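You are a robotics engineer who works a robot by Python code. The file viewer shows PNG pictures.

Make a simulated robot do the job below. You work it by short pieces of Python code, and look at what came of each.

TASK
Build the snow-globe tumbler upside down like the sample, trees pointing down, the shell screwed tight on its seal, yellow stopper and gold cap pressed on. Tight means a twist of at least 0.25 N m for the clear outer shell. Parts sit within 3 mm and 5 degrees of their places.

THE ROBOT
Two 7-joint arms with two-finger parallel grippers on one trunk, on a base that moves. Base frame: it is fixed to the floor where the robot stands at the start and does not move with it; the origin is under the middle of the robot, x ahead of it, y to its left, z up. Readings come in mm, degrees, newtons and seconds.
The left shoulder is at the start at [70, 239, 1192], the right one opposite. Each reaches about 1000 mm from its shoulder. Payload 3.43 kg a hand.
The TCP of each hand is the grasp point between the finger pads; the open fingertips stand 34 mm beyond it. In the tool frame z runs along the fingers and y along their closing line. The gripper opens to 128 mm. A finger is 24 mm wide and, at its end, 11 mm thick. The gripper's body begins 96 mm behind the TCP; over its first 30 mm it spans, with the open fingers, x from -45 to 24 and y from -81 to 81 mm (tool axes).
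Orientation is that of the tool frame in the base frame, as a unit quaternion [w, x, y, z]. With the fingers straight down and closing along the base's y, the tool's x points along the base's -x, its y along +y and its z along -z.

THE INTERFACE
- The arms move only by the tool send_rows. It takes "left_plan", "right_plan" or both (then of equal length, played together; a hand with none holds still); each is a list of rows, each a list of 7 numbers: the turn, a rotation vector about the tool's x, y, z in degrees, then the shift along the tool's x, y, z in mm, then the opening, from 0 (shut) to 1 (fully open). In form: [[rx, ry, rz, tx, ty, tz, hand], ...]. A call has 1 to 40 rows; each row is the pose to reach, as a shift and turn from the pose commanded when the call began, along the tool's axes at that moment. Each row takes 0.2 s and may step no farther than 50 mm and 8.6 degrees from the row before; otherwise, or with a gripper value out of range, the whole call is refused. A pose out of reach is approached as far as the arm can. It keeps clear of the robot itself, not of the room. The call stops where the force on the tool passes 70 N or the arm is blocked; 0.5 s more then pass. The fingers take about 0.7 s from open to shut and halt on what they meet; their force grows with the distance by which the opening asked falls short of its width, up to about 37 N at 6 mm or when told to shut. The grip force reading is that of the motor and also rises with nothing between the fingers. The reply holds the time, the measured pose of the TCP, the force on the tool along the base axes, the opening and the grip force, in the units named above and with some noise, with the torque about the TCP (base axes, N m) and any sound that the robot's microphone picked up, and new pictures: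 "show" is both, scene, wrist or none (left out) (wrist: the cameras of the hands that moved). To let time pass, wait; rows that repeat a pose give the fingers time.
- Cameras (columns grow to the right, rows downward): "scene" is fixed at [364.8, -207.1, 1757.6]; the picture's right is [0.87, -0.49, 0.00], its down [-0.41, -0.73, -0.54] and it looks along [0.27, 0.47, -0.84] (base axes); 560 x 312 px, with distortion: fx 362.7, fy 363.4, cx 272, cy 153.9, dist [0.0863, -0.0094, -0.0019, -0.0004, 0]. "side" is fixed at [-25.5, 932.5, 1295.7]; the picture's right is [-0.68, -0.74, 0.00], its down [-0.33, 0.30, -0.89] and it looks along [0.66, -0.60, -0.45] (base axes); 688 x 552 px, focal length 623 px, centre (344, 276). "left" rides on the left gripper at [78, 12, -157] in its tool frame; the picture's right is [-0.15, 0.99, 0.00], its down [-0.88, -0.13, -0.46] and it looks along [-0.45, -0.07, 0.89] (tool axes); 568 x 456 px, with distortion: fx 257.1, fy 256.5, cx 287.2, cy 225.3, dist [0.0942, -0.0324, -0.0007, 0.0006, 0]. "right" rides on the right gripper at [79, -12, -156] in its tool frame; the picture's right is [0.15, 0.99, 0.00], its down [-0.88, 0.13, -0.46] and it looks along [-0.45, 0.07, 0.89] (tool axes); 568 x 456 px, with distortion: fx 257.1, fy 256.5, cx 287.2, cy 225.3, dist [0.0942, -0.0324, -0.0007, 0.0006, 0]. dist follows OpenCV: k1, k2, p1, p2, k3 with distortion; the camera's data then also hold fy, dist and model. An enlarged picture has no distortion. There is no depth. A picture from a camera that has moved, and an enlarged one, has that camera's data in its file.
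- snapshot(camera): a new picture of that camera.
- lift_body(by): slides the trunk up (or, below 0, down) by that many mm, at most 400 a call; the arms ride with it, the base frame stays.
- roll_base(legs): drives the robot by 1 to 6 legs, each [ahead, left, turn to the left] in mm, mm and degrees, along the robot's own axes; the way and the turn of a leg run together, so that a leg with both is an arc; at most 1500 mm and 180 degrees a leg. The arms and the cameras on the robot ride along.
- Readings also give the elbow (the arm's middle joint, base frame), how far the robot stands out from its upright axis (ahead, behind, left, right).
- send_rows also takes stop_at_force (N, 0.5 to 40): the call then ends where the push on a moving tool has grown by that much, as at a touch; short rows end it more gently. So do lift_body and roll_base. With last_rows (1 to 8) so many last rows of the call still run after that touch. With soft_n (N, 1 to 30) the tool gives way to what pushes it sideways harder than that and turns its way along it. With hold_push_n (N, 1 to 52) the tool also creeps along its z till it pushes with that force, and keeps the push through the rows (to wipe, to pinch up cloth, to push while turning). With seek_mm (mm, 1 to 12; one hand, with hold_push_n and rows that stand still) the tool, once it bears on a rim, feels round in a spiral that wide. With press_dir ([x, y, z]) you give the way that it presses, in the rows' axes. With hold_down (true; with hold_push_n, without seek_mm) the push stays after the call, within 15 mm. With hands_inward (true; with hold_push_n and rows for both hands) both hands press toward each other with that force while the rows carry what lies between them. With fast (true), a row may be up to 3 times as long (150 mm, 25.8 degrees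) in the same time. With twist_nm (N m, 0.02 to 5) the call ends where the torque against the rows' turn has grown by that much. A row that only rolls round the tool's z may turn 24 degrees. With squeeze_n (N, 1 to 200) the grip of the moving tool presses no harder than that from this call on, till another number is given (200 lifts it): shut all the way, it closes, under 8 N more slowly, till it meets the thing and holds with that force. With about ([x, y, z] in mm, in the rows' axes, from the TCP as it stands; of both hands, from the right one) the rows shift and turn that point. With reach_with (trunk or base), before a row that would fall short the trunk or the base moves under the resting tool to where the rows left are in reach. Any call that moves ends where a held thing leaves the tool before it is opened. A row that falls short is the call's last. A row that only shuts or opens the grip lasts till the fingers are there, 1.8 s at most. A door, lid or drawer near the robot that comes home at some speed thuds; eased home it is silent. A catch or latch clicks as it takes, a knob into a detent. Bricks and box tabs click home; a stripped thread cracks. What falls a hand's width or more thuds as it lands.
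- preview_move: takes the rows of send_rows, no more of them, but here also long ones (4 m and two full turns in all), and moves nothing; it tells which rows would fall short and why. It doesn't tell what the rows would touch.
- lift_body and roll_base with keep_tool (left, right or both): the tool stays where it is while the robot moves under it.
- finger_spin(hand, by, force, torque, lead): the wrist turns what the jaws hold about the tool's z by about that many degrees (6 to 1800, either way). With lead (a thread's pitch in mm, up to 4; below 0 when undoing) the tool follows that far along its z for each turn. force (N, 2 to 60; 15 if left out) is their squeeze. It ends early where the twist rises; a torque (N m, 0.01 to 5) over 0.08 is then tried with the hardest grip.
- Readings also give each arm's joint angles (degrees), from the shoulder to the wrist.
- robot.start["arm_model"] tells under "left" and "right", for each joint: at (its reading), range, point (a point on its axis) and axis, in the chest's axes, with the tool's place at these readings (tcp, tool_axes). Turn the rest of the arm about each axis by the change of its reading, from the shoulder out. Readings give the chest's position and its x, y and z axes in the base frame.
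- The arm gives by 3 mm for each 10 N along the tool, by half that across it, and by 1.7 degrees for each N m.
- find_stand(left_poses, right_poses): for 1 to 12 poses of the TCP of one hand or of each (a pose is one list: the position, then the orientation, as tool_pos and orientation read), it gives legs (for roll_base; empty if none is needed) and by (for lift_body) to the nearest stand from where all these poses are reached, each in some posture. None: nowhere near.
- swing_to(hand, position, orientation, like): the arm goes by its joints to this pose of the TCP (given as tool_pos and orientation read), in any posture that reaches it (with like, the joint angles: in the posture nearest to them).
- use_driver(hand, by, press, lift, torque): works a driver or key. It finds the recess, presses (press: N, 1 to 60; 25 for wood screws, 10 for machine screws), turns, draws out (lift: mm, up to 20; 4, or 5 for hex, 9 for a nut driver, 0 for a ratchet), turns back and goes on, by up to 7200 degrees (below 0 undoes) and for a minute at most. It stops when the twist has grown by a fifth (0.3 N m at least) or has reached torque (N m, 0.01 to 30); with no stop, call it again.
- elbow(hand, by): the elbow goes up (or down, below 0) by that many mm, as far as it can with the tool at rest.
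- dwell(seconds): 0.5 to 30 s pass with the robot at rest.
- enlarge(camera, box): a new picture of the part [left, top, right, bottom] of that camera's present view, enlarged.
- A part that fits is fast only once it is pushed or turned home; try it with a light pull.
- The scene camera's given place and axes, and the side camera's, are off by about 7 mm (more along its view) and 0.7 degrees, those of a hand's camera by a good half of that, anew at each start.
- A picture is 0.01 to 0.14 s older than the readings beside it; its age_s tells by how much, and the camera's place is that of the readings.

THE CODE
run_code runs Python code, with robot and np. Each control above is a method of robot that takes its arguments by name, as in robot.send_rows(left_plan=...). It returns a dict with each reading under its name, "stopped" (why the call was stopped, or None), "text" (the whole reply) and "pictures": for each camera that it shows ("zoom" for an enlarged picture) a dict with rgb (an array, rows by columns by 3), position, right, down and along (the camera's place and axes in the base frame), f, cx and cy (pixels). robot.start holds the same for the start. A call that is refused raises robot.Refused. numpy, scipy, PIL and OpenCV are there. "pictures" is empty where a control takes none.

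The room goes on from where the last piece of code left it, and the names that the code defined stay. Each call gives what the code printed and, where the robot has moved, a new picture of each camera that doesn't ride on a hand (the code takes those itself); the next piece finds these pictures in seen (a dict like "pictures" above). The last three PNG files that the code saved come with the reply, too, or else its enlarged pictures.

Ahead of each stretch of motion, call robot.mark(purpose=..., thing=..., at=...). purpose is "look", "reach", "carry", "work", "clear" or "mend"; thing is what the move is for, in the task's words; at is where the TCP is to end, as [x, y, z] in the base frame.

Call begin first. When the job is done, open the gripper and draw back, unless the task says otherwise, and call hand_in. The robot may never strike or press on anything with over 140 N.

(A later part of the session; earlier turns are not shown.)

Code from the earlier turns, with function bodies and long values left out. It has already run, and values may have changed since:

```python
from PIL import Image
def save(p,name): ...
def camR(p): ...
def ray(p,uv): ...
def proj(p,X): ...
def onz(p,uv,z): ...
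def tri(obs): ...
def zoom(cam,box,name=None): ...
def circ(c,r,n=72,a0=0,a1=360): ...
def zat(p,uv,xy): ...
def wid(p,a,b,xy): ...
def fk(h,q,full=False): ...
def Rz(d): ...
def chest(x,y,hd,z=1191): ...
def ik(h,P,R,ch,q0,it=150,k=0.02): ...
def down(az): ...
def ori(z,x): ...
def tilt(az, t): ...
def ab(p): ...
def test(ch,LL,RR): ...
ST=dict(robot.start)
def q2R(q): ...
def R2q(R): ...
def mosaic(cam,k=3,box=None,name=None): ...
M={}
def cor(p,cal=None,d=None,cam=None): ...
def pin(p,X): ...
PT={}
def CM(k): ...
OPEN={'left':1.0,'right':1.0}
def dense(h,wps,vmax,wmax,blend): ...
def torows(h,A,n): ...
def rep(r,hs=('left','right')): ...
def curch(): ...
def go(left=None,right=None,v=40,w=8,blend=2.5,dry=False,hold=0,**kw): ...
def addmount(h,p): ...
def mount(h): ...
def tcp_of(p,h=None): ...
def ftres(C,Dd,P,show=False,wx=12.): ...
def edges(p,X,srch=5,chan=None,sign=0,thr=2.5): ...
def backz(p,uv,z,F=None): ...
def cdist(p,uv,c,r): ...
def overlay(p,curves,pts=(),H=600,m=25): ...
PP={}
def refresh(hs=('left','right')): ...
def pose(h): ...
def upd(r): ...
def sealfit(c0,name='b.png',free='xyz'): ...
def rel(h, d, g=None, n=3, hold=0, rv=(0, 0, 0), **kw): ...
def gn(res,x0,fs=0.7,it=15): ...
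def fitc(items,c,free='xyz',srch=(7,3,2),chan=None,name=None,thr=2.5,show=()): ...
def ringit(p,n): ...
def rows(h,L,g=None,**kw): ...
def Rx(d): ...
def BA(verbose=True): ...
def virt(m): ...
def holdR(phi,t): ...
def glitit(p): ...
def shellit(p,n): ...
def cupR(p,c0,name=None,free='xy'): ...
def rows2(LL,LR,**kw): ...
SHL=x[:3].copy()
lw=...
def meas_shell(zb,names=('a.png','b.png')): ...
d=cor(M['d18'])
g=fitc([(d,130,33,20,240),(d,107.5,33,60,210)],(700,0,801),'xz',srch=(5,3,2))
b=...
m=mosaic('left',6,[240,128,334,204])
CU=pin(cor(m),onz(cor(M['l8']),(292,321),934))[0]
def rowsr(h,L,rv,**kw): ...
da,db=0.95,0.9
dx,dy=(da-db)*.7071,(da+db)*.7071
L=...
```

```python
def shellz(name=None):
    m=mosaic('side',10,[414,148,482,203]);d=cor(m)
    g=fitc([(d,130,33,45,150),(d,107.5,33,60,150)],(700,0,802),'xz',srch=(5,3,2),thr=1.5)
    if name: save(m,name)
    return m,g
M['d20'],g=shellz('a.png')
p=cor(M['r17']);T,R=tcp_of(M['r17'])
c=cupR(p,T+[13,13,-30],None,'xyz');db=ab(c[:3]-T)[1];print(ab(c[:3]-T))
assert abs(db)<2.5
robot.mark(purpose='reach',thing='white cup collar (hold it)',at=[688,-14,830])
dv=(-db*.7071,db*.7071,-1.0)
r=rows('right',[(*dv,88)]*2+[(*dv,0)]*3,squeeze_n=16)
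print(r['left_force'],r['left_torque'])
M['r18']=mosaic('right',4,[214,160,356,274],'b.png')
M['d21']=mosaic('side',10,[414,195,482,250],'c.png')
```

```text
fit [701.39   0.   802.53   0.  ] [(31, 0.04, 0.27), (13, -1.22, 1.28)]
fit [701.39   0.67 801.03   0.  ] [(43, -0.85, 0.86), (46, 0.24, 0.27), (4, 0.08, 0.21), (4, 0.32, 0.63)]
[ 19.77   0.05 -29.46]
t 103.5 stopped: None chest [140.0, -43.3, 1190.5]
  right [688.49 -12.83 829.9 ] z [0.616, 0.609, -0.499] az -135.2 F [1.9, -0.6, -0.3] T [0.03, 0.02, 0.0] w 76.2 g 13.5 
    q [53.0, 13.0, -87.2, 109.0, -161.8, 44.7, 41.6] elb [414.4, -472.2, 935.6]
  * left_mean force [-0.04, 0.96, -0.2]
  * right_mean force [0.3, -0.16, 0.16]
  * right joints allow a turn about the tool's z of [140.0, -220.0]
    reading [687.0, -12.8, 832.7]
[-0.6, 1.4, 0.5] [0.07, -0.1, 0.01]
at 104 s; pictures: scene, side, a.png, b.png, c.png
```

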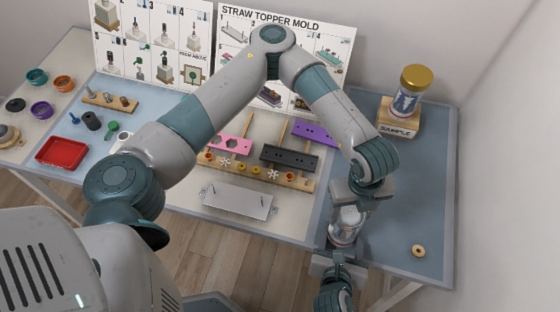

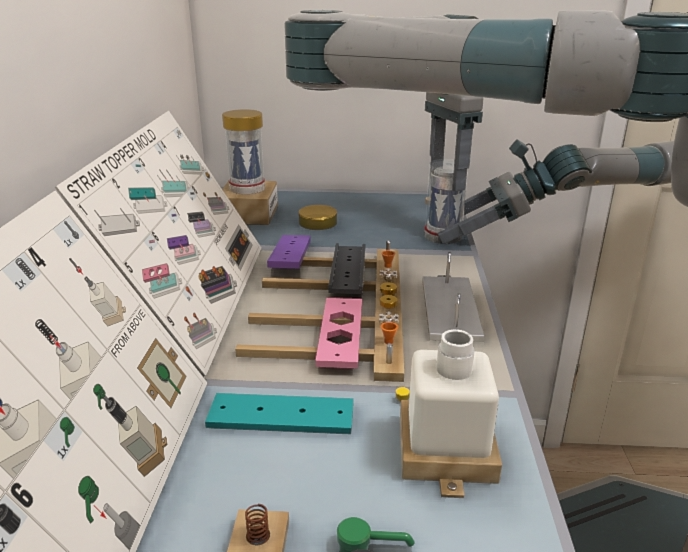

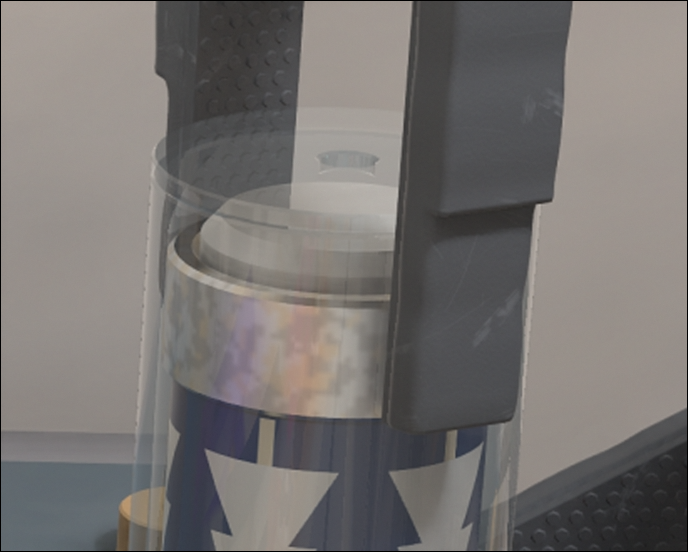

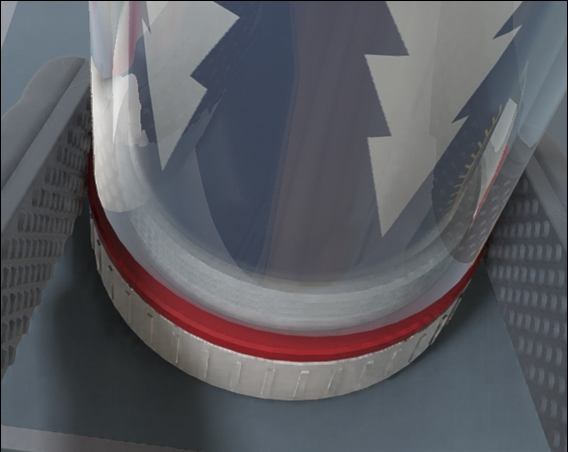

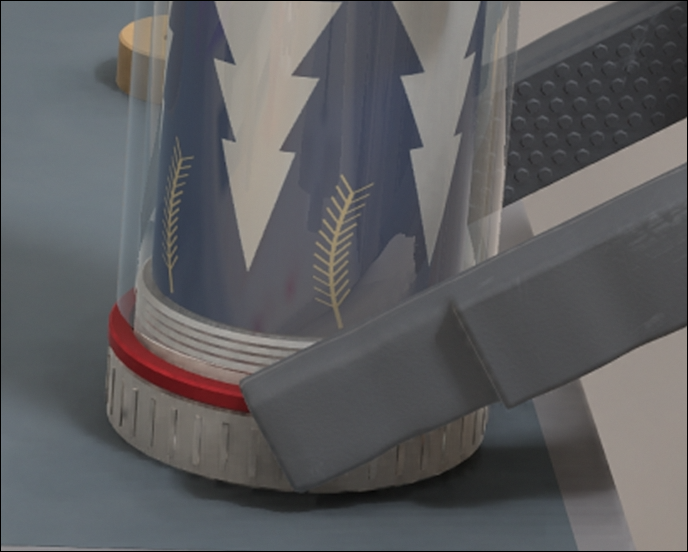

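```python
robot.mark(purpose='work',thing='clear outer shell',at=[702,1,942])
angs=np.cumsum([5,10]+[13]*14+[10,8]+[5]*21);print(len(angs),angs[-1])
pl=[[0,0,float(a),0,0,float(1.0+3.5*a/360),0] for a in angs]
q7=ST['left_joint angles'][6]
r=upd(robot.send_rows(left_plan=pl,twist_nm=0.2,squeeze_n=8));rep(r);print('turned',q7-ST['left_joint angles'][6])
M['r19']=mosaic('right',4,[214,160,356,274],'b.png')
M['d22']=mosaic('side',10,[414,195,482,250],'c.png')
M['d23']=mosaic('side',10,[414,148,482,203],'a.png')
```

```text
39 320
t 111.8 stopped: None chest [139.1, -43.2, 1190.1]
  left [700.44   0.26 943.32] z [-0.009, -0.001, -1.0] az -70.1 F [-2.4, 1.2, 5.4] T [0.12, -0.08, 0.04] w 74.3 g 7.8 
    q [90.0, 49.6, -91.4, 120.2, -90.4, 88.8, -159.0] elb [675.9, 338.8, 1189.0]
  right [688.4  -12.9  830.07] z [0.617, 0.609, -0.499] az -135.3 F [2.4, -0.6, 1.5] T [0.07, 0.03, -0.04] w 76.2 g 14.0 
    q [53.0, 13.0, -87.1, 108.9, -161.7, 44.7, 41.6] elb [414.4, -472.2, 935.6]
  * left joints allow a turn about the tool's z of [10.0, -330.0]
turned 320.6
at 112 s; pictures: scene, side, b.png, c.png, a.png
```

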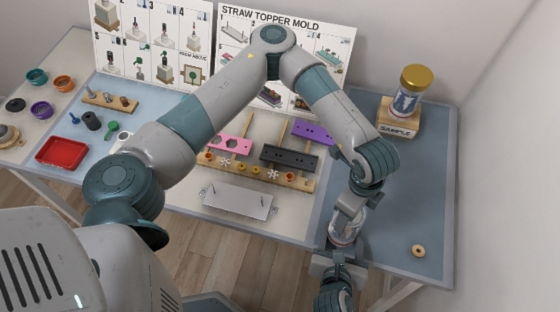

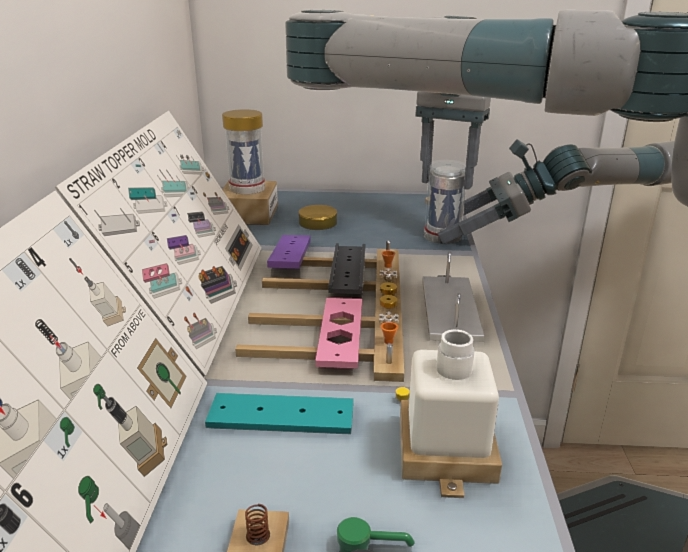

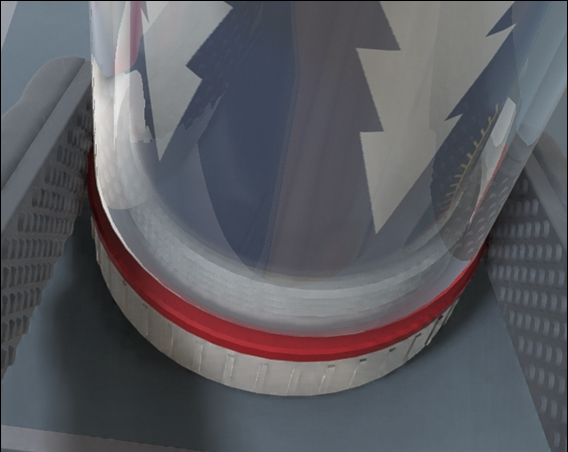

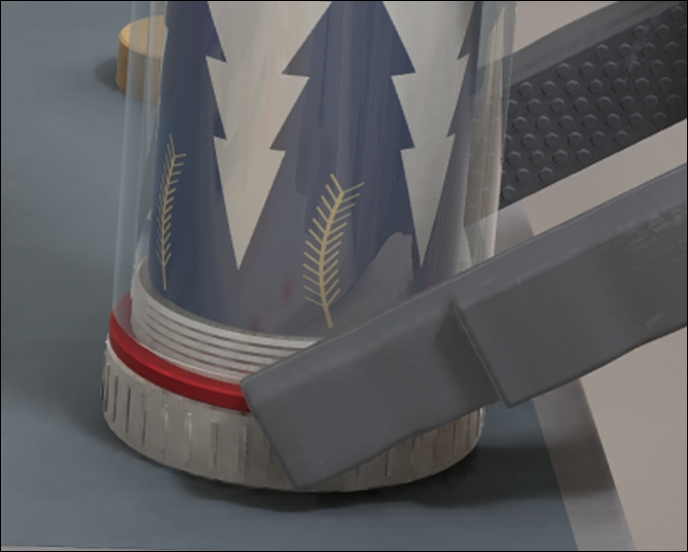

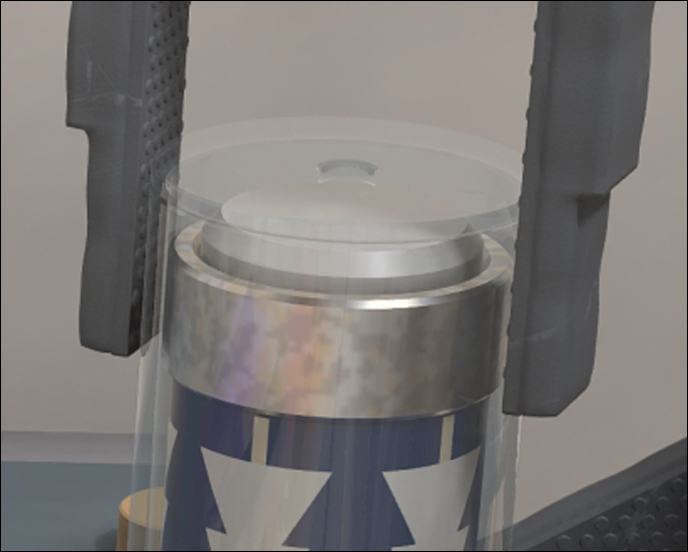

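```python
m=mosaic('side',20,[420,218,454,245],'a.png')
d=cor(M['d23']);t1=fitc([(d,0,36.7,250,380)],(701,0,948),'xz',srch=(8,3,2),thr=0.8)
d=cor(M['d20']);t0=fitc([(d,0,36.7,300,380)],(701,0,950),'z',srch=(5,3,2),thr=0.8)
d=cor(M['d22']);c0=fitc([(d,0,38,50,130),(d,14,38.2,60,120)],(701,0,801.5),'xz',srch=(5,3,2))
print(zat(cor(M['d23']),(348,166),(701,0)),zat(cor(M['d20']),(349,158),(701,0)))
m=mosaic('right',10,[258,215,315,261],'b.png')
m=mosaic('side',20,[238,170,272,197],'c.png')
```

```text
fit [700.97   0.   949.74   0.  ] [(42, 0.02, 0.22)]
fit [701.     0.   951.49   0.  ] [(22, -0.01, 0.35)]
fit [700.55   0.   801.22   0.  ] [(26, -0.08, 0.33)]
[700.91  -0.07 950.4 ] [700.85  -0.12 951.97]
at 112 s; pictures: a.png, b.png, c.png
```

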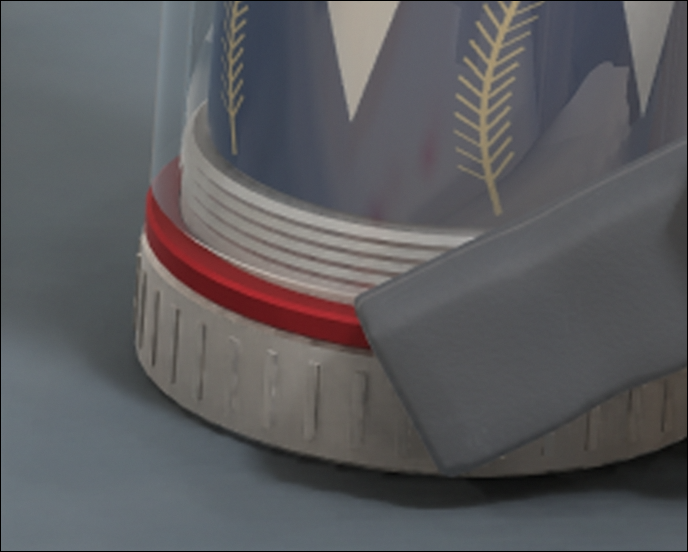

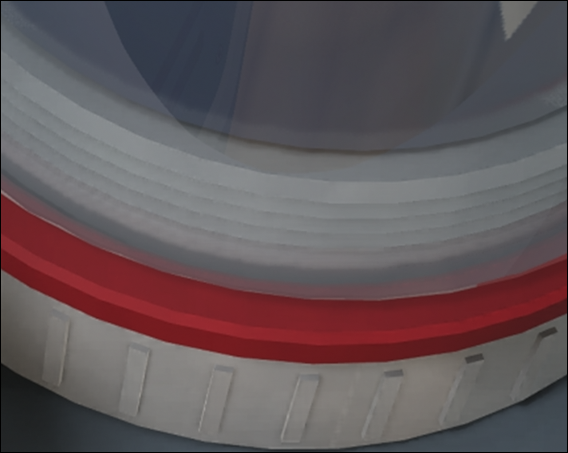

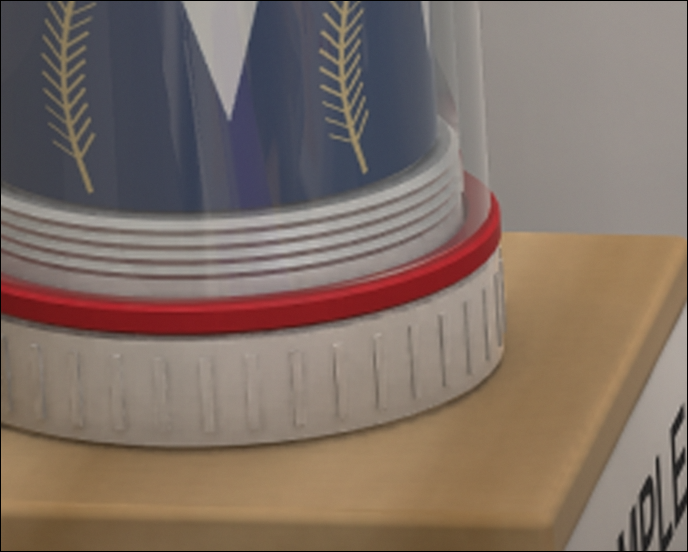

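```python
m=mosaic('left',3,[190,90,379,292]);p,F=virt(m)
x=fitc([shellit(p,180)[i] for i in(0,3)],SHL,'xyz',srch=(6,4,2),thr=1.2);print(SHL)
g=88/128
back=np.cumsum([6,14]+[23]*12+[16,8]);print(back[-1])
pl=[[0,0,0,0,0,0,g],[0,0,0,0,0,-1.6,g]]+[[0,0,-float(a),0,0,-1.6,g] for a in back]
r=upd(robot.send_rows(left_plan=pl));OPEN['left']=g;rep(r)
m=mosaic('left',3,[190,90,379,292]);p,F=virt(m)
x=fitc([shellit(p,180)[i] for i in(0,3)],SHL,'xyz',srch=(8,4,2),thr=1.2,name='b.png')
m=mosaic('side',10,[414,148,482,203],'a.png');t1=fitc([(cor(m),0,36.7,300,380)],(701,0,950),'z',srch=(5,3,2),thr=0.8)
m=mosaic('right',10,[258,215,315,261],'c.png')
```

```text
fit [ 1.18 -0.12  4.3   0.  ] [(52, 0.01, 0.24), (53, -0.24, 0.5)]
[ 0.38 -0.08  5.38]
320
t 117.0 stopped: None chest [138.7, -43.0, 1190.3]
  left [700.22   1.35 942.36] z [-0.01, -0.003, -1.0] az -109.9 F [0.2, -0.3, 0.3] T [0.0, 0.02, 0.0] w 88.3 g 0.1 
    q [88.7, 49.6, -89.6, 120.3, -90.6, 89.7, 161.2] elb [671.6, 338.5, 1184.6]
  right [688.22 -12.73 829.62] z [0.616, 0.609, -0.5] az -135.2 F [0.7, 0.0, 1.3] T [0.0, -0.02, 0.01] w 76.2 g 14.3 
    q [53.1, 13.0, -87.2, 109.0, -161.7, 44.8, 41.6] elb [411.3, -473.5, 939.0]
  * left joints allow a turn about the tool's z of [330.0, -10.0]
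fit [ 0.7  -0.94  4.17  0.  ] [(52, 0.06, 0.52), (37, -0.65, 0.65)]
fit [701.     0.   949.25   0.  ] [(25, 0.03, 0.28)]
at 117 s; pictures: scene, side, b.png, a.png, c.png
```

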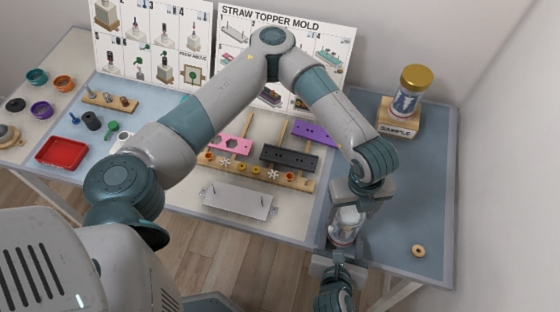

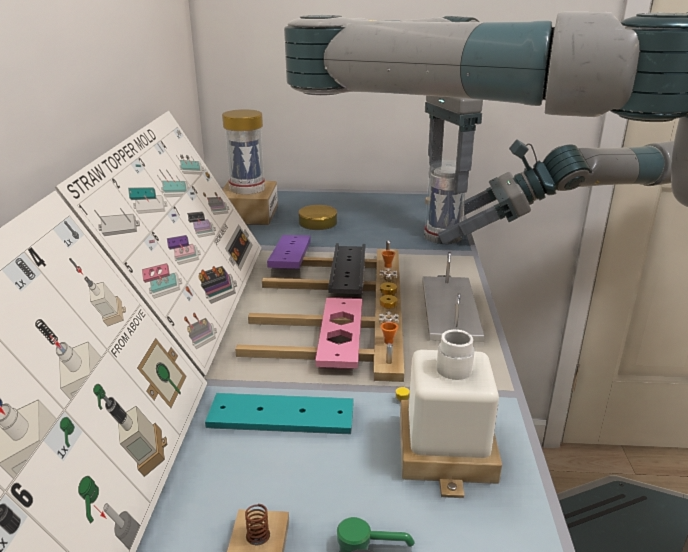

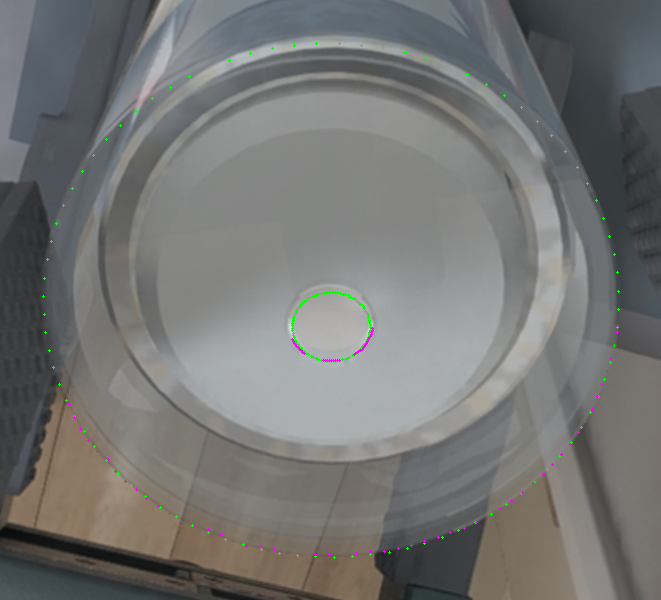

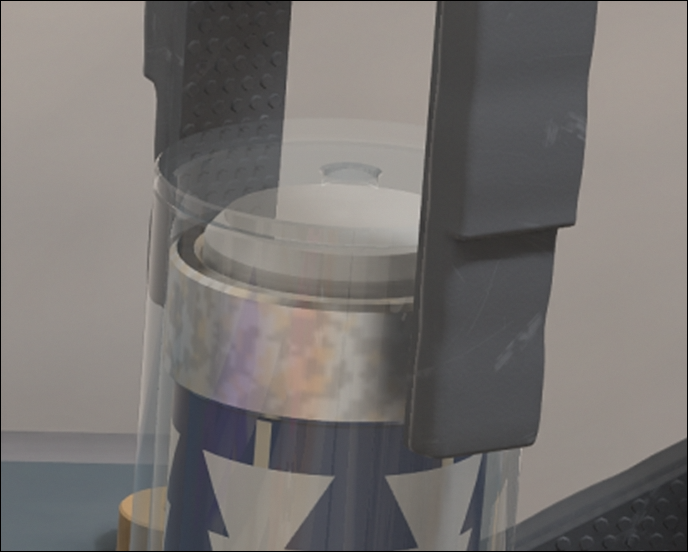

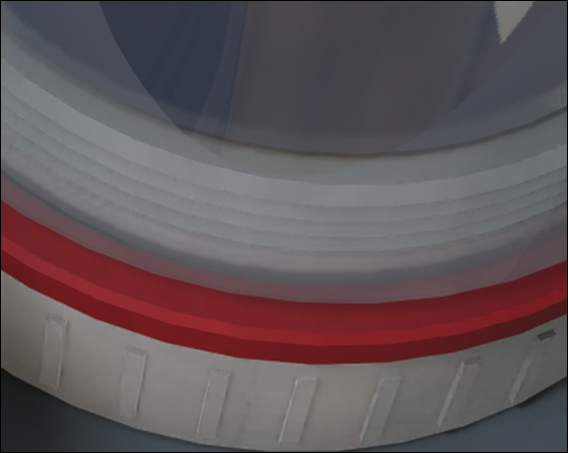

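```python
P,R=pose('left');w=R.T@np.array([0.1,-0.35,0]);t=[-0.5,-0.8,0]
pl=[[*map(float,w),*t,g]]*2+[[*map(float,w),*t,0]]*3
r=upd(robot.send_rows(left_plan=pl,squeeze_n=9));OPEN['left']=0;rep(r,['left'])
assert 72<r['left_grip_width']<76
angs=np.cumsum([4,7]+[8.1]*38)
pl=[[0,0,float(a),0,0,float(0.5+2.5*a/360),0] for a in angs]
q7=ST['left_joint angles'][6]
r=upd(robot.send_rows(left_plan=pl,twist_nm=0.2));rep(r);print('turned',q7-ST['left_joint angles'][6])
m=mosaic('side',10,[414,148,482,203],'a.png');t1=fitc([(cor(m),0,36.7,280,360)],(701,0,947.5),'z',srch=(8,3,2),thr=0.8)
m=mosaic('side',20,[420,218,454,245],'b.png')
m=mosaic('right',10,[258,215,315,261],'c.png')
```

```text
t 119.8 stopped: None chest [138.6, -42.9, 1190.3]
  left [699.85   0.25 941.65] z [-0.0, 0.002, -1.0] az -109.9 F [-0.9, 0.6, 2.6] T [-0.07, 0.17, -0.03] w 73.9 g 11.0 
    q [88.7, 49.4, -89.7, 120.8, -91.2, 89.9, 161.8] elb [671.8, 336.0, 1185.0]
  * left_mean force [-0.04, -0.14, 0.17]
  * right_mean force [-0.08, 0.01, 0.09]
  * left joints allow a turn about the tool's z of [330.0, -10.0]
t 128.3 stopped: None chest [138.2, -43.9, 1190.4]
  left [699.18   0.11 940.9 ] z [-0.002, 0.004, -1.0] az -68.6 F [-2.7, 0.3, 5.3] T [0.04, 0.0, 0.0] w 73.9 g 10.8 
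    q [90.4, 49.4, -92.4, 120.5, -90.9, 88.2, -157.1] elb [674.1, 336.7, 1188.9]
  right [687.99 -12.64 829.85] z [0.616, 0.609, -0.5] az -135.2 F [0.6, 0.0, 0.7] T [-0.02, -0.02, 0.0] w 76.2 g 14.2 
    q [53.0, 13.0, -87.2, 108.8, -161.8, 44.6, 41.6] elb [416.0, -472.6, 934.6]
  * left joints allow a turn about the tool's z of [10.0, -330.0]
turned 318.9
fit [701.    0.  947.5   0. ] [(26, -0.0, 0.5)]
at 128 s; pictures: scene, side, a.png, b.png, c.png
```

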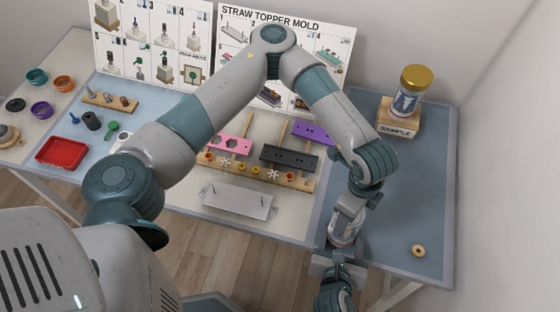

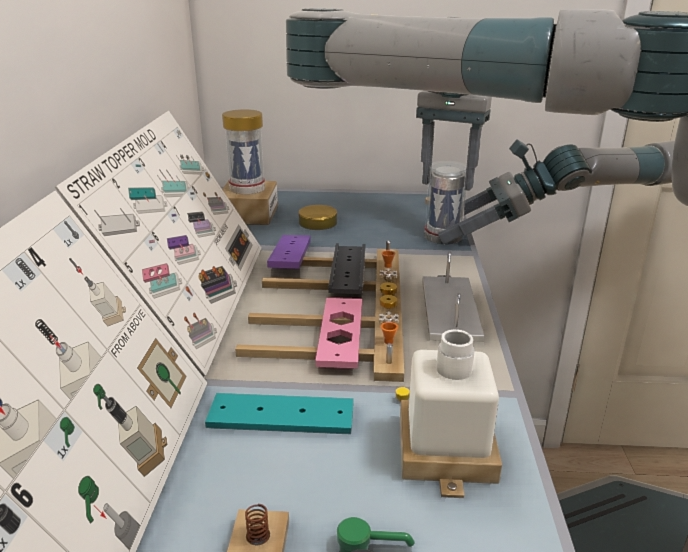

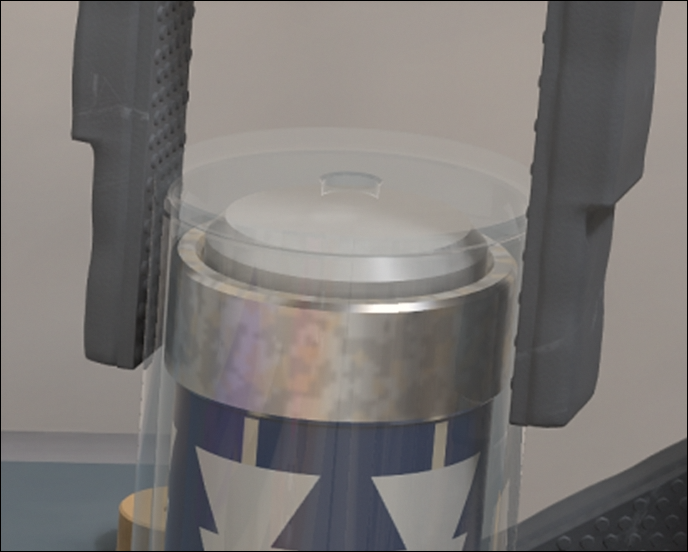

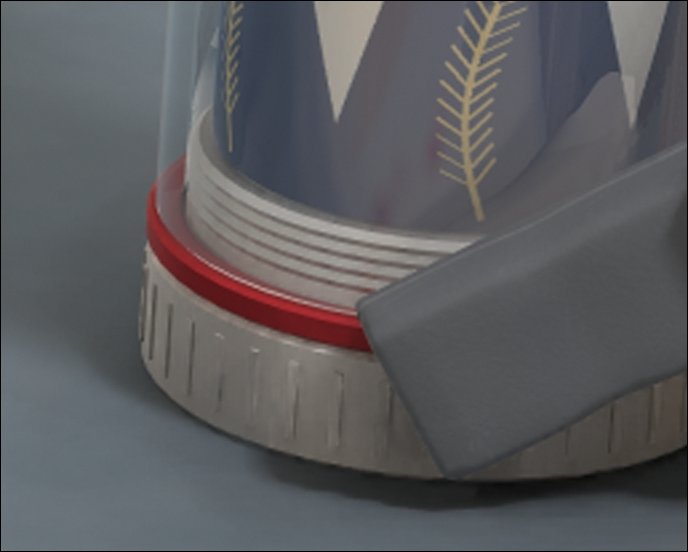

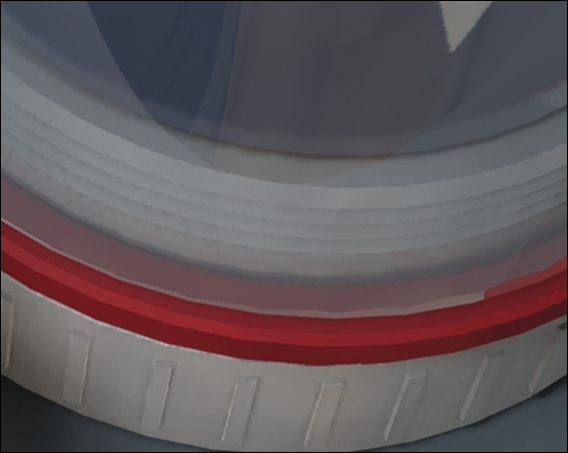

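```python
def backstroke(total,up):
    n=max(1,int(np.ceil((total-44)/23)));back=np.cumsum([6,14]+[(total-44)/n]*n+[16,8])
    pl=[[0,0,0,0,0,0,g],[0,0,0,0,0,-up,g]]+[[0,0,-float(a),0,0,-up,g] for a in back]
    pl+=[pl[-1],pl[-1][:6]+[0],pl[-1][:6]+[0]]
    r=upd(robot.send_rows(left_plan=pl,squeeze_n=9));OPEN['left']=0;rep(r,['left']);return r
r=backstroke(318,1.4)
assert 72<r['left_grip_width']<76
angs=np.cumsum([4,8]+[11]*14+[9,7]+[6.2]*22);print(len(angs),angs[-1])
pl=[[0,0,float(a),0,0,float(0.5+2.0*a/360),0] for a in angs]
q7=ST['left_joint angles'][6]
r=upd(robot.send_rows(left_plan=pl,twist_nm=0.2));rep(r);print('turned',q7-ST['left_joint angles'][6])
m=mosaic('side',10,[414,148,482,203],'a.png');t1=fitc([(cor(m),0,36.7,280,360)],(701,0,946),'z',srch=(8,3,2),thr=0.8)
m=mosaic('side',20,[420,218,454,245],'b.png')
m=mosaic('right',10,[258,215,315,261],'c.png')
```

```text
t 134.3 stopped: None chest [138.4, -43.5, 1192.9]
  left [699.5    1.35 939.98] z [-0.004, 0.002, -1.0] az -110.8 F [-0.5, 1.3, -0.1] T [-0.04, -0.01, 0.0] w 74.5 g 6.2 
    q [87.6, 49.5, -89.1, 120.5, -91.8, 89.9, 160.5] elb [673.2, 338.5, 1180.7]
  * left_mean force [-0.38, 0.25, 0.04]
  * right_mean force [0.04, 0.08, 0.09]
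  * left joints allow a turn about the tool's z of [330.0, -10.0]
40 318.39999999999975
t 137.2 stopped: stopped in row 13 (left hand): the torque grew by the amount asked; the commanded pose is now the measured one chest [137.6, -43.5, 1191.3]
  left [701.71   1.32 938.08] z [-0.002, -0.003, -1.0] az 143.0 F [-0.2, 0.6, 0.2] T [0.02, 0.02, -0.1] w 74.4 g 11.8 
    q [88.5, 49.6, -90.3, 120.7, -91.7, 89.3, 54.4] elb [673.2, 340.7, 1183.1]
  right [687.03 -13.17 831.53] z [0.615, 0.607, -0.504] az -135.3 F [0.2, 1.4, 0.7] T [0.0, -0.04, 0.17] w 76.2 g 14.0 
    q [52.9, 12.9, -87.2, 108.9, -161.7, 44.9, 41.6] elb [413.3, -471.2, 936.6]
  * left joints allow a turn about the tool's z of [220.0, -110.0]
  * stopped in row 13 (left hand) the torque grew by the amount asked; the commanded pose is now the measured one
turned 106.1
fit [701.     0.   947.04   0.  ] [(26, -0.0, 0.25)]
at 137 s; pictures: scene, side, a.png, b.png, c.png
```

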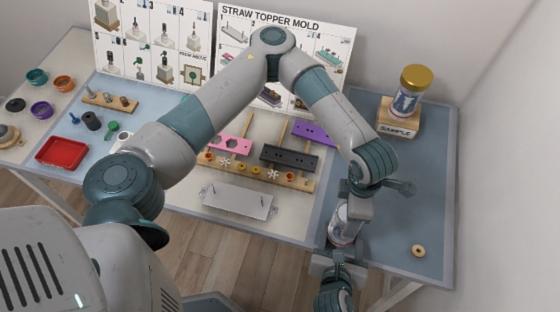

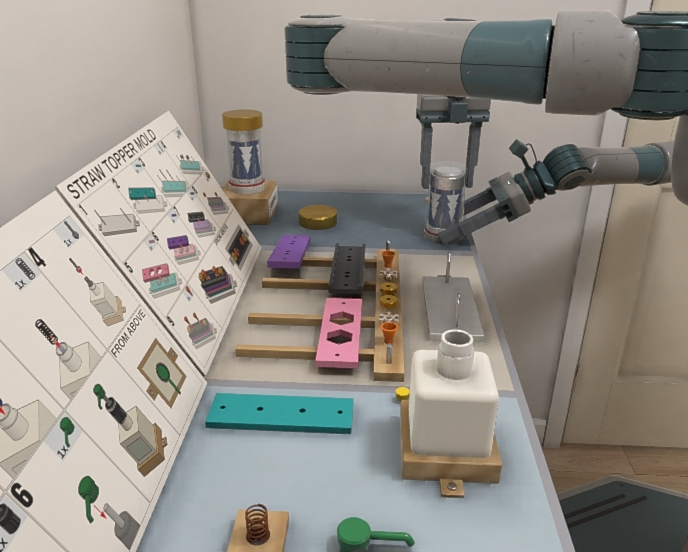

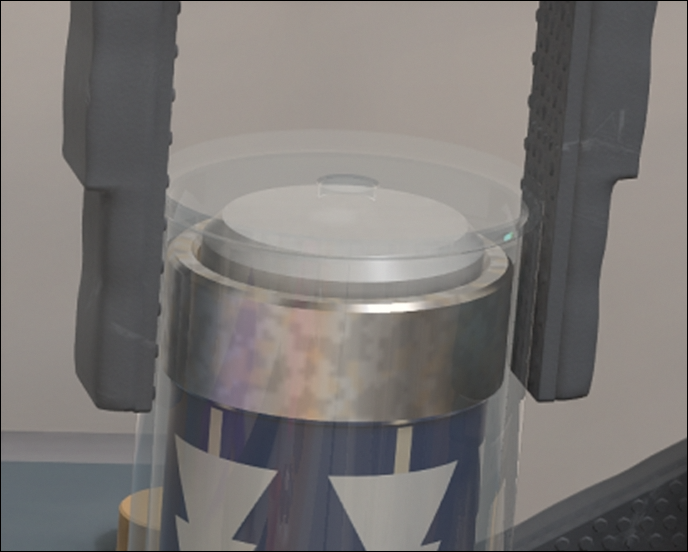

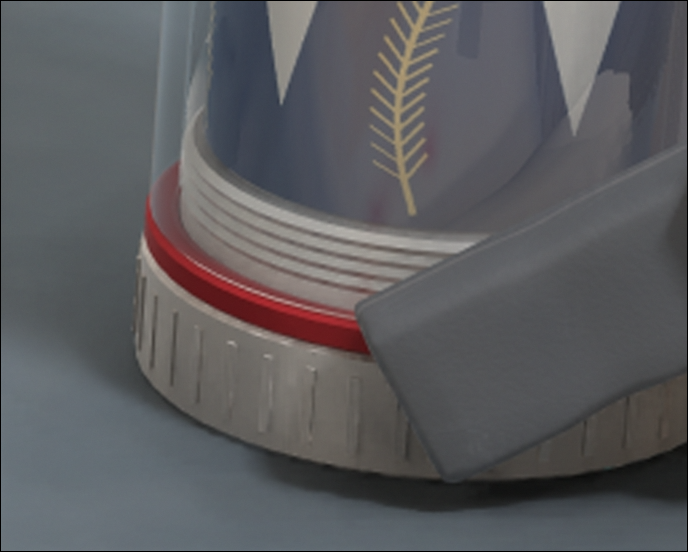

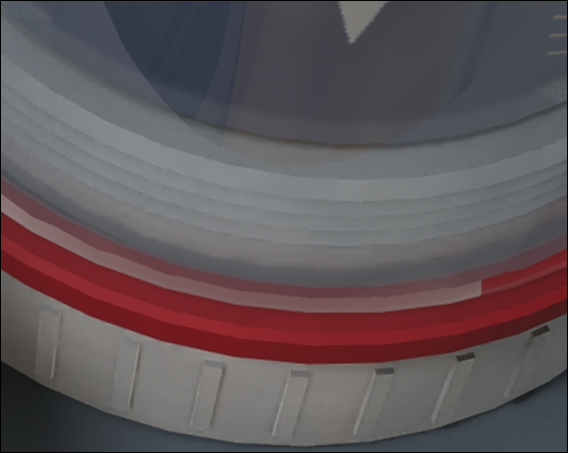

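```python
r=rows('right',[(0,0,0,0)]*2,squeeze_n=30)
r=rows('left',[(0,0,0,0)]*2,squeeze_n=16)
M['rA']=mosaic('right',4,[214,160,356,274],'a.png')
print(ST['right_grip_width'],ST['right_finger_force'],ST['left_torque'],ST['right_torque'])
```

```text
t 137.7 stopped: None chest [137.5, -43.4, 1191.3]
  right [687.75 -12.91 831.71] z [0.617, 0.604, -0.504] az -135.5 F [-2.0, 1.2, -0.9] T [0.01, -0.04, 0.15] w 76.2 g 28.9 
    q [52.8, 12.8, -87.1, 108.9, -162.0, 45.2, 41.8] elb [412.1, -466.6, 934.8]
  * left_mean force [0.16, -0.52, 0.58]
  * right_mean force [-0.95, 0.79, -0.05]
  * right joints allow a turn about the tool's z of [140.0, -220.0]
    reading [687.5, -12.8, 830.8]
t 138.2 stopped: None chest [137.5, -43.4, 1191.3]
  left [701.99   1.27 938.07] z [-0.001, -0.003, -1.0] az 143.1 F [-0.1, -1.3, 0.0] T [0.0, -0.08, -0.05] w 74.4 g 14.7 
    q [88.5, 49.6, -90.3, 120.7, -91.7, 89.3, 54.5] elb [673.2, 340.7, 1183.1]
  * left_mean force [0.53, -1.06, 0.45]
  * right_mean force [-0.96, 1.32, 0.15]
  * left joints allow a turn about the tool's z of [220.0, -110.0]
    reading [699.9, 1.2, 941.1]
76.2 28.7 [0.0, -0.08, -0.05] [-0.01, -0.06, 0.12]
at 138 s; pictures: scene, side, a.png
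```

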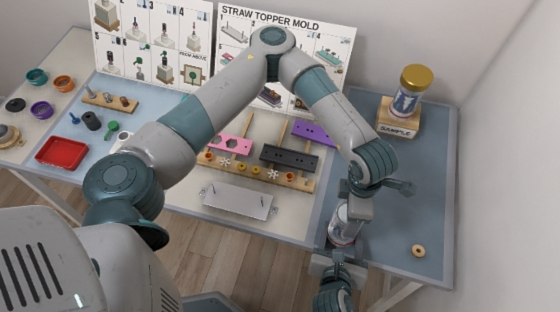

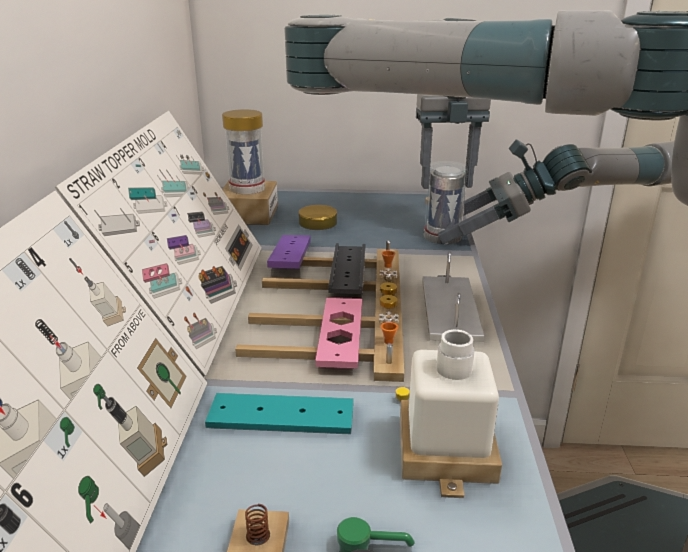

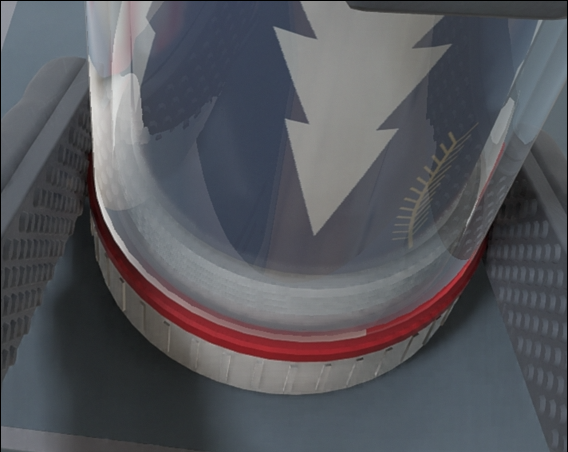

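```python
pl=[[0,0,1.0*(i+1),0,0,min(3.0,0.75*(i+1)),0] for i in range(32)]
q7=ST['left_joint angles'][6]
r=upd(robot.send_rows(left_plan=pl,twist_nm=0.5));rep(r);print('turned',q7-ST['left_joint angles'][6])
M['rB']=mosaic('right',4,[214,160,356,274],'a.png')
```

```text
t 142.5 stopped: stopped in row 13 (left hand): the torque grew by the amount asked; the commanded pose is now the measured one chest [137.8, -43.5, 1191.2]
  left [702.98   1.95 938.06] z [0.001, -0.003, -1.0] az 132.4 F [1.8, -0.6, 1.0] T [0.0, -0.05, -0.08] w 73.9 g 15.1 
    q [88.2, 49.7, -90.0, 120.8, -92.0, 89.4, 43.8] elb [671.9, 338.7, 1182.5]
  right [688.4  -12.37 830.92] z [0.627, 0.595, -0.503] az -136.4 F [-1.0, -0.7, -0.1] T [0.07, -0.05, 0.08] w 76.2 g 28.1 
    q [52.3, 12.6, -86.7, 109.1, -162.7, 46.2, 42.3] elb [410.7, -469.9, 934.2]
  * left joints allow a turn about the tool's z of [210.0, -120.0]
  * stopped in row 13 (left hand) the torque grew by the amount asked; the commanded pose is now the measured one
turned 10.700000000000003
at 142 s; pictures: scene, side, a.png
```

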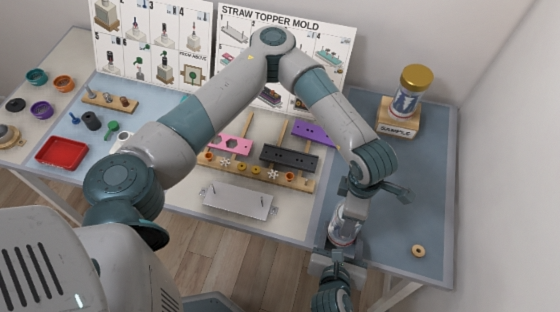

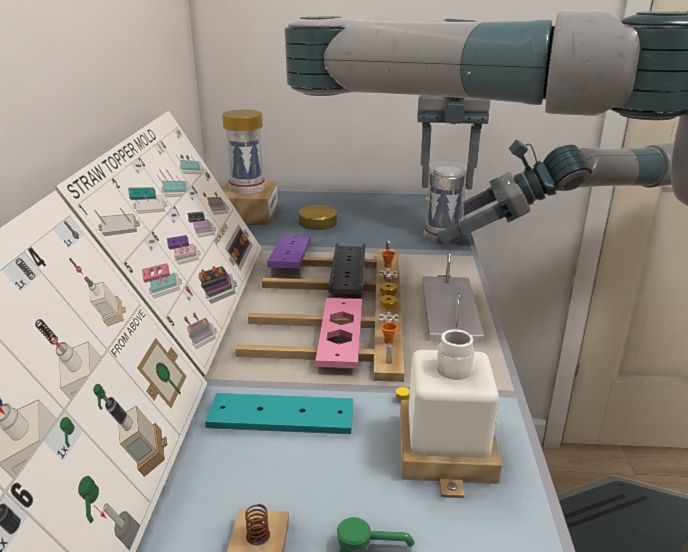

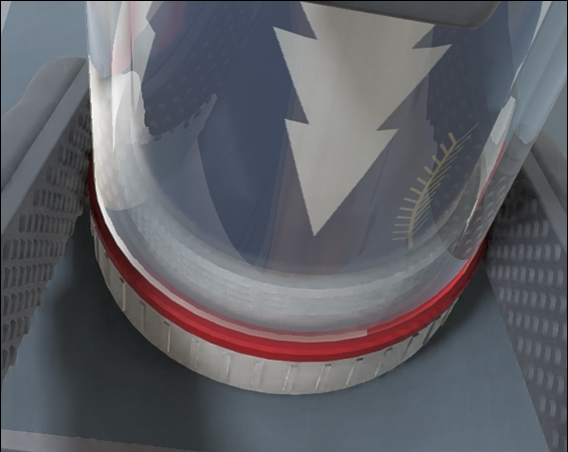

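```python
pl=[[0,0,a,0,0,z,0] for a,z in [(0.8,0.5),(1.6,1),(2.3,1),(2.3,1),(2.3,1)]]
q7=ST['left_joint angles'][6]
r=upd(robot.send_rows(left_plan=pl));rep(r);print('turned',q7-ST['left_joint angles'][6])
M['rC']=mosaic('right',4,[214,160,356,274],'a.png')
```

```text
t 143.6 stopped: None chest [137.1, -43.3, 1191.3]
  left [702.55   0.46 938.52] z [0.001, -0.003, -1.0] az 131.3 F [-0.6, -0.3, 3.1] T [0.07, -0.02, 0.44] w 73.9 g 14.9 
    q [88.1, 49.6, -90.0, 120.6, -91.9, 89.4, 42.7] elb [673.1, 337.7, 1185.4]
  right [688.9  -11.15 831.07] z [0.633, 0.585, -0.506] az -137.2 F [-0.7, 0.7, -0.3] T [0.03, -0.01, -0.45] w 76.2 g 28.9 
    q [51.7, 12.4, -86.3, 109.3, -163.6, 47.3, 42.9] elb [412.6, -464.1, 930.1]
  * left_mean force [-2.0, 0.26, 2.74]
  * right_mean force [-0.45, 1.28, 0.01]
  * left joints allow a turn about the tool's z of [210.0, -130.0]
turned 1.0999999999999943
at 144 s; pictures: scene, side, a.png
```

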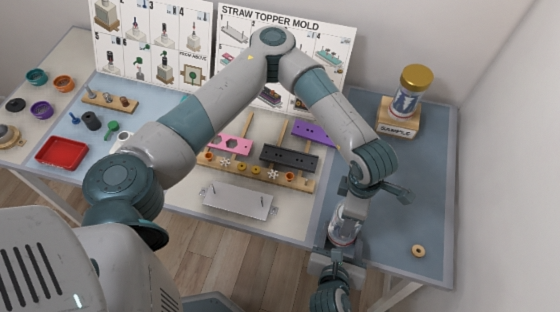

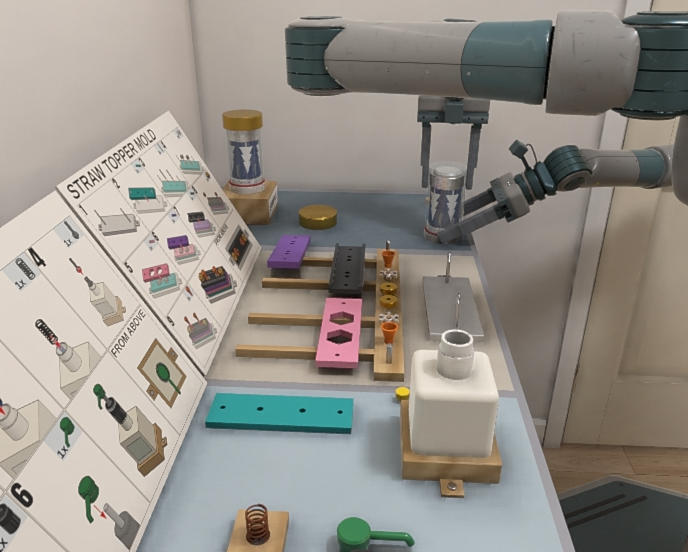

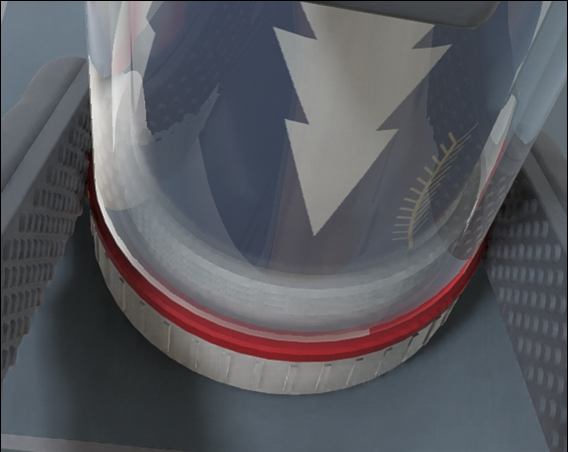

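```python
m1=mosaic('side',28,[422,220,446,240]);m2=mosaic('side',28,[244,173,268,193])
Image.fromarray(np.hstack([m1['rgb'][:540,:660],m2['rgb'][:540,:660]])).save('a.png')
m=mosaic('right',6,[240,200,334,276]);p=cor(m);T,R=tcp_of(m)
c=fitc([(cor(M['rC']),0,38.2,160,290)],T+[13,13,-30],'xy',srch=(6,3,2))
Image.fromarray(overlay(p,[circ(c[:3]+[0,0,z],r_,40,170,280) for z,r_ in[(0,38.2),(14,38.2),(17,38.2),(17,37.2),(28,33)]])).save('b.png')
m=mosaic('right',14,[230,195,270,228],'c.png')
```

```text
fit [702.88   3.15 801.07   0.  ] [(10, 0.03, 0.73)]
at 144 s; pictures: a.png, b.png, c.png
```

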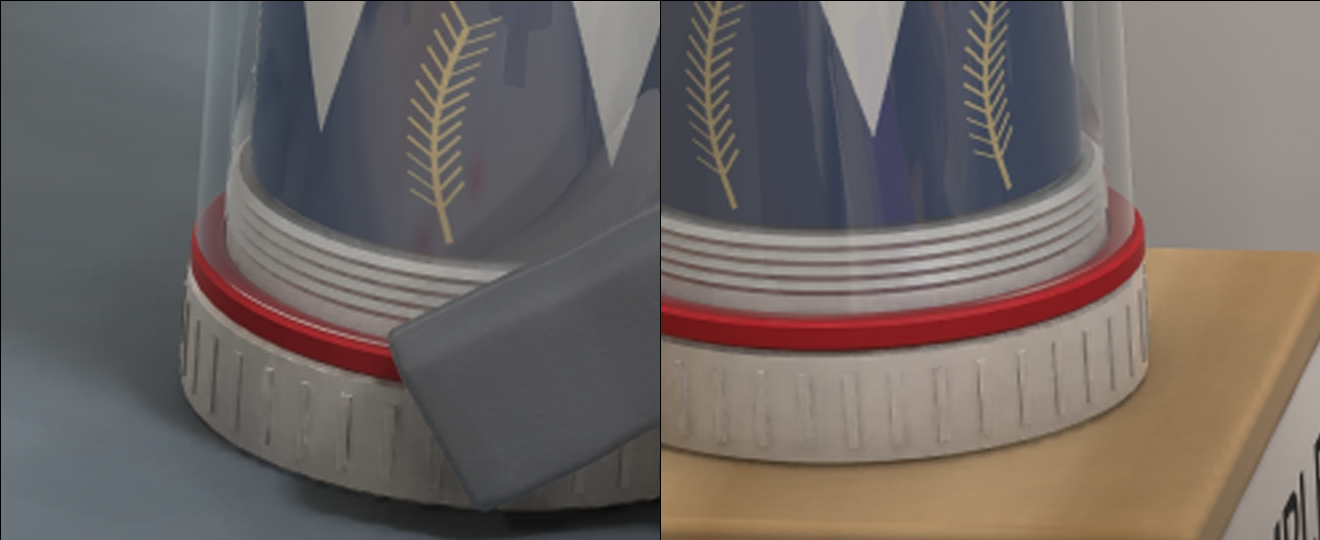

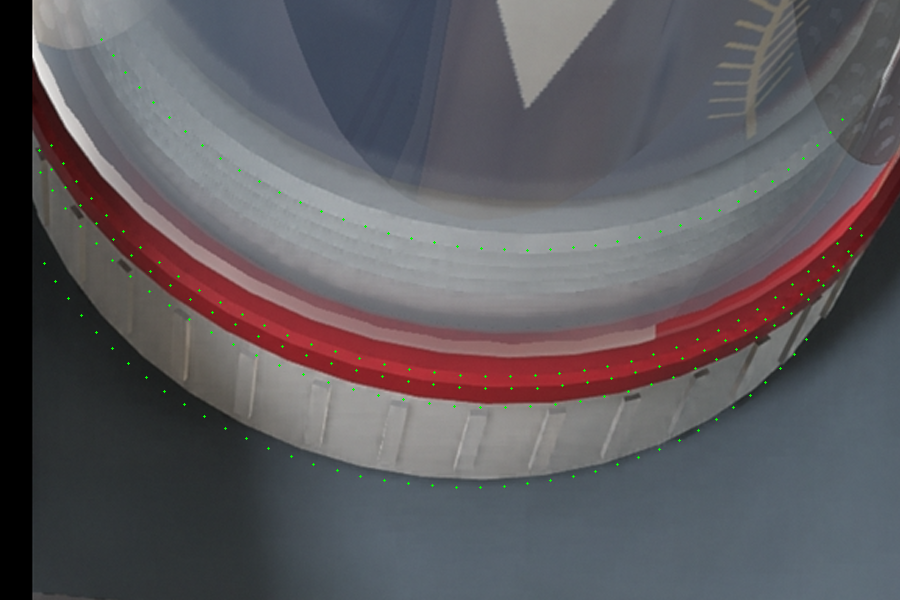

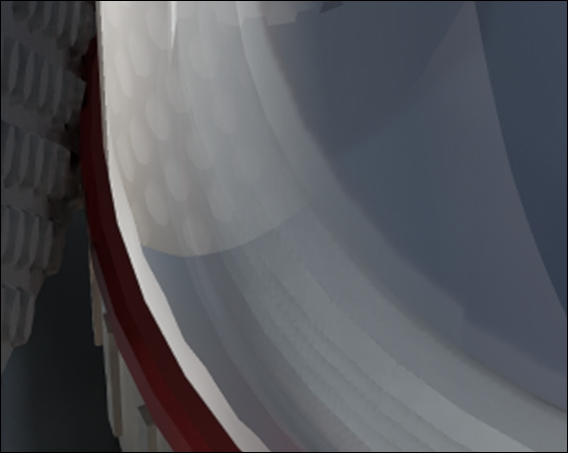

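```python
STP=PT['stop']+[2,1,0];print(STP)
Pl,Rl=pose('left')
lw=[(Pl+[0,0,85],None,None),((665,250,1010),down(135),60),((560,420,960),None,44),((450,480,905),None,44),((STP[0],STP[1],875),None,44,20)]
OPEN['left']=98/128
go(left=lw,dry=True)
OPEN['left']=0
```

```text
[396.17 451.33 813.93]
l 2 [702.   5. 998.] [ 0. -0. -1.] e 0.0 [ 99.  50. -95. 119. -84.  89.  41.] elb [ 667.  342. 1238.] wr [ 702.    5. 1234.]
l 5 [ 689.   93. 1019.] [ 0. -0. -1.] e 0.0 [106.  62. -99. 125. -81.  90.  35.] elb [ 614.  423. 1250.] wr [ 689.   93. 1255.]
l 8 [ 672.  206. 1012.] [ 0. -0. -1.] e 0.0 [107.  79. -99. 129. -83.  94.  24.] elb [ 526.  510. 1219.] wr [ 672.  206. 1248.]
l 11 [629. 308. 993.] [ 0. -0. -1.] e 0.0 [100.  97. -92. 132. -86.  97.  11.] elb [ 415.  566. 1188.] wr [ 629.  308. 1229.]
l 14 [569. 401. 964.] [ 0. -0. -1.] e 0.0 [ 83. 114. -84. 133. -88.  88.  -6.] elb [ 287.  587. 1213.] wr [ 570.  401. 1200.]
l 17 [485. 461. 923.] [ 0. -0. -1.] e 0.0 [ 73. 129. -91. 134. -92.  72. -19.] elb [ 182.  570. 1262.] wr [ 485.  461. 1159.]
l 20 [422. 465. 889.] [ 0. -0. -1.] e 0.0 [  65.  136. -100.  138.  -99.   59.  -21.] elb [ 148.  550. 1305.] wr [ 422.  465. 1125.]
l 23 [396. 451. 875.] [ 0. -0. -1.] e 0.0 [  56.  136. -104.  142. -106.   47.  -15.] elb [ 170.  543. 1345.] wr [ 396.  451. 1111.]
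24 every row is in reach
at 144 s; pictures: scene, side
```

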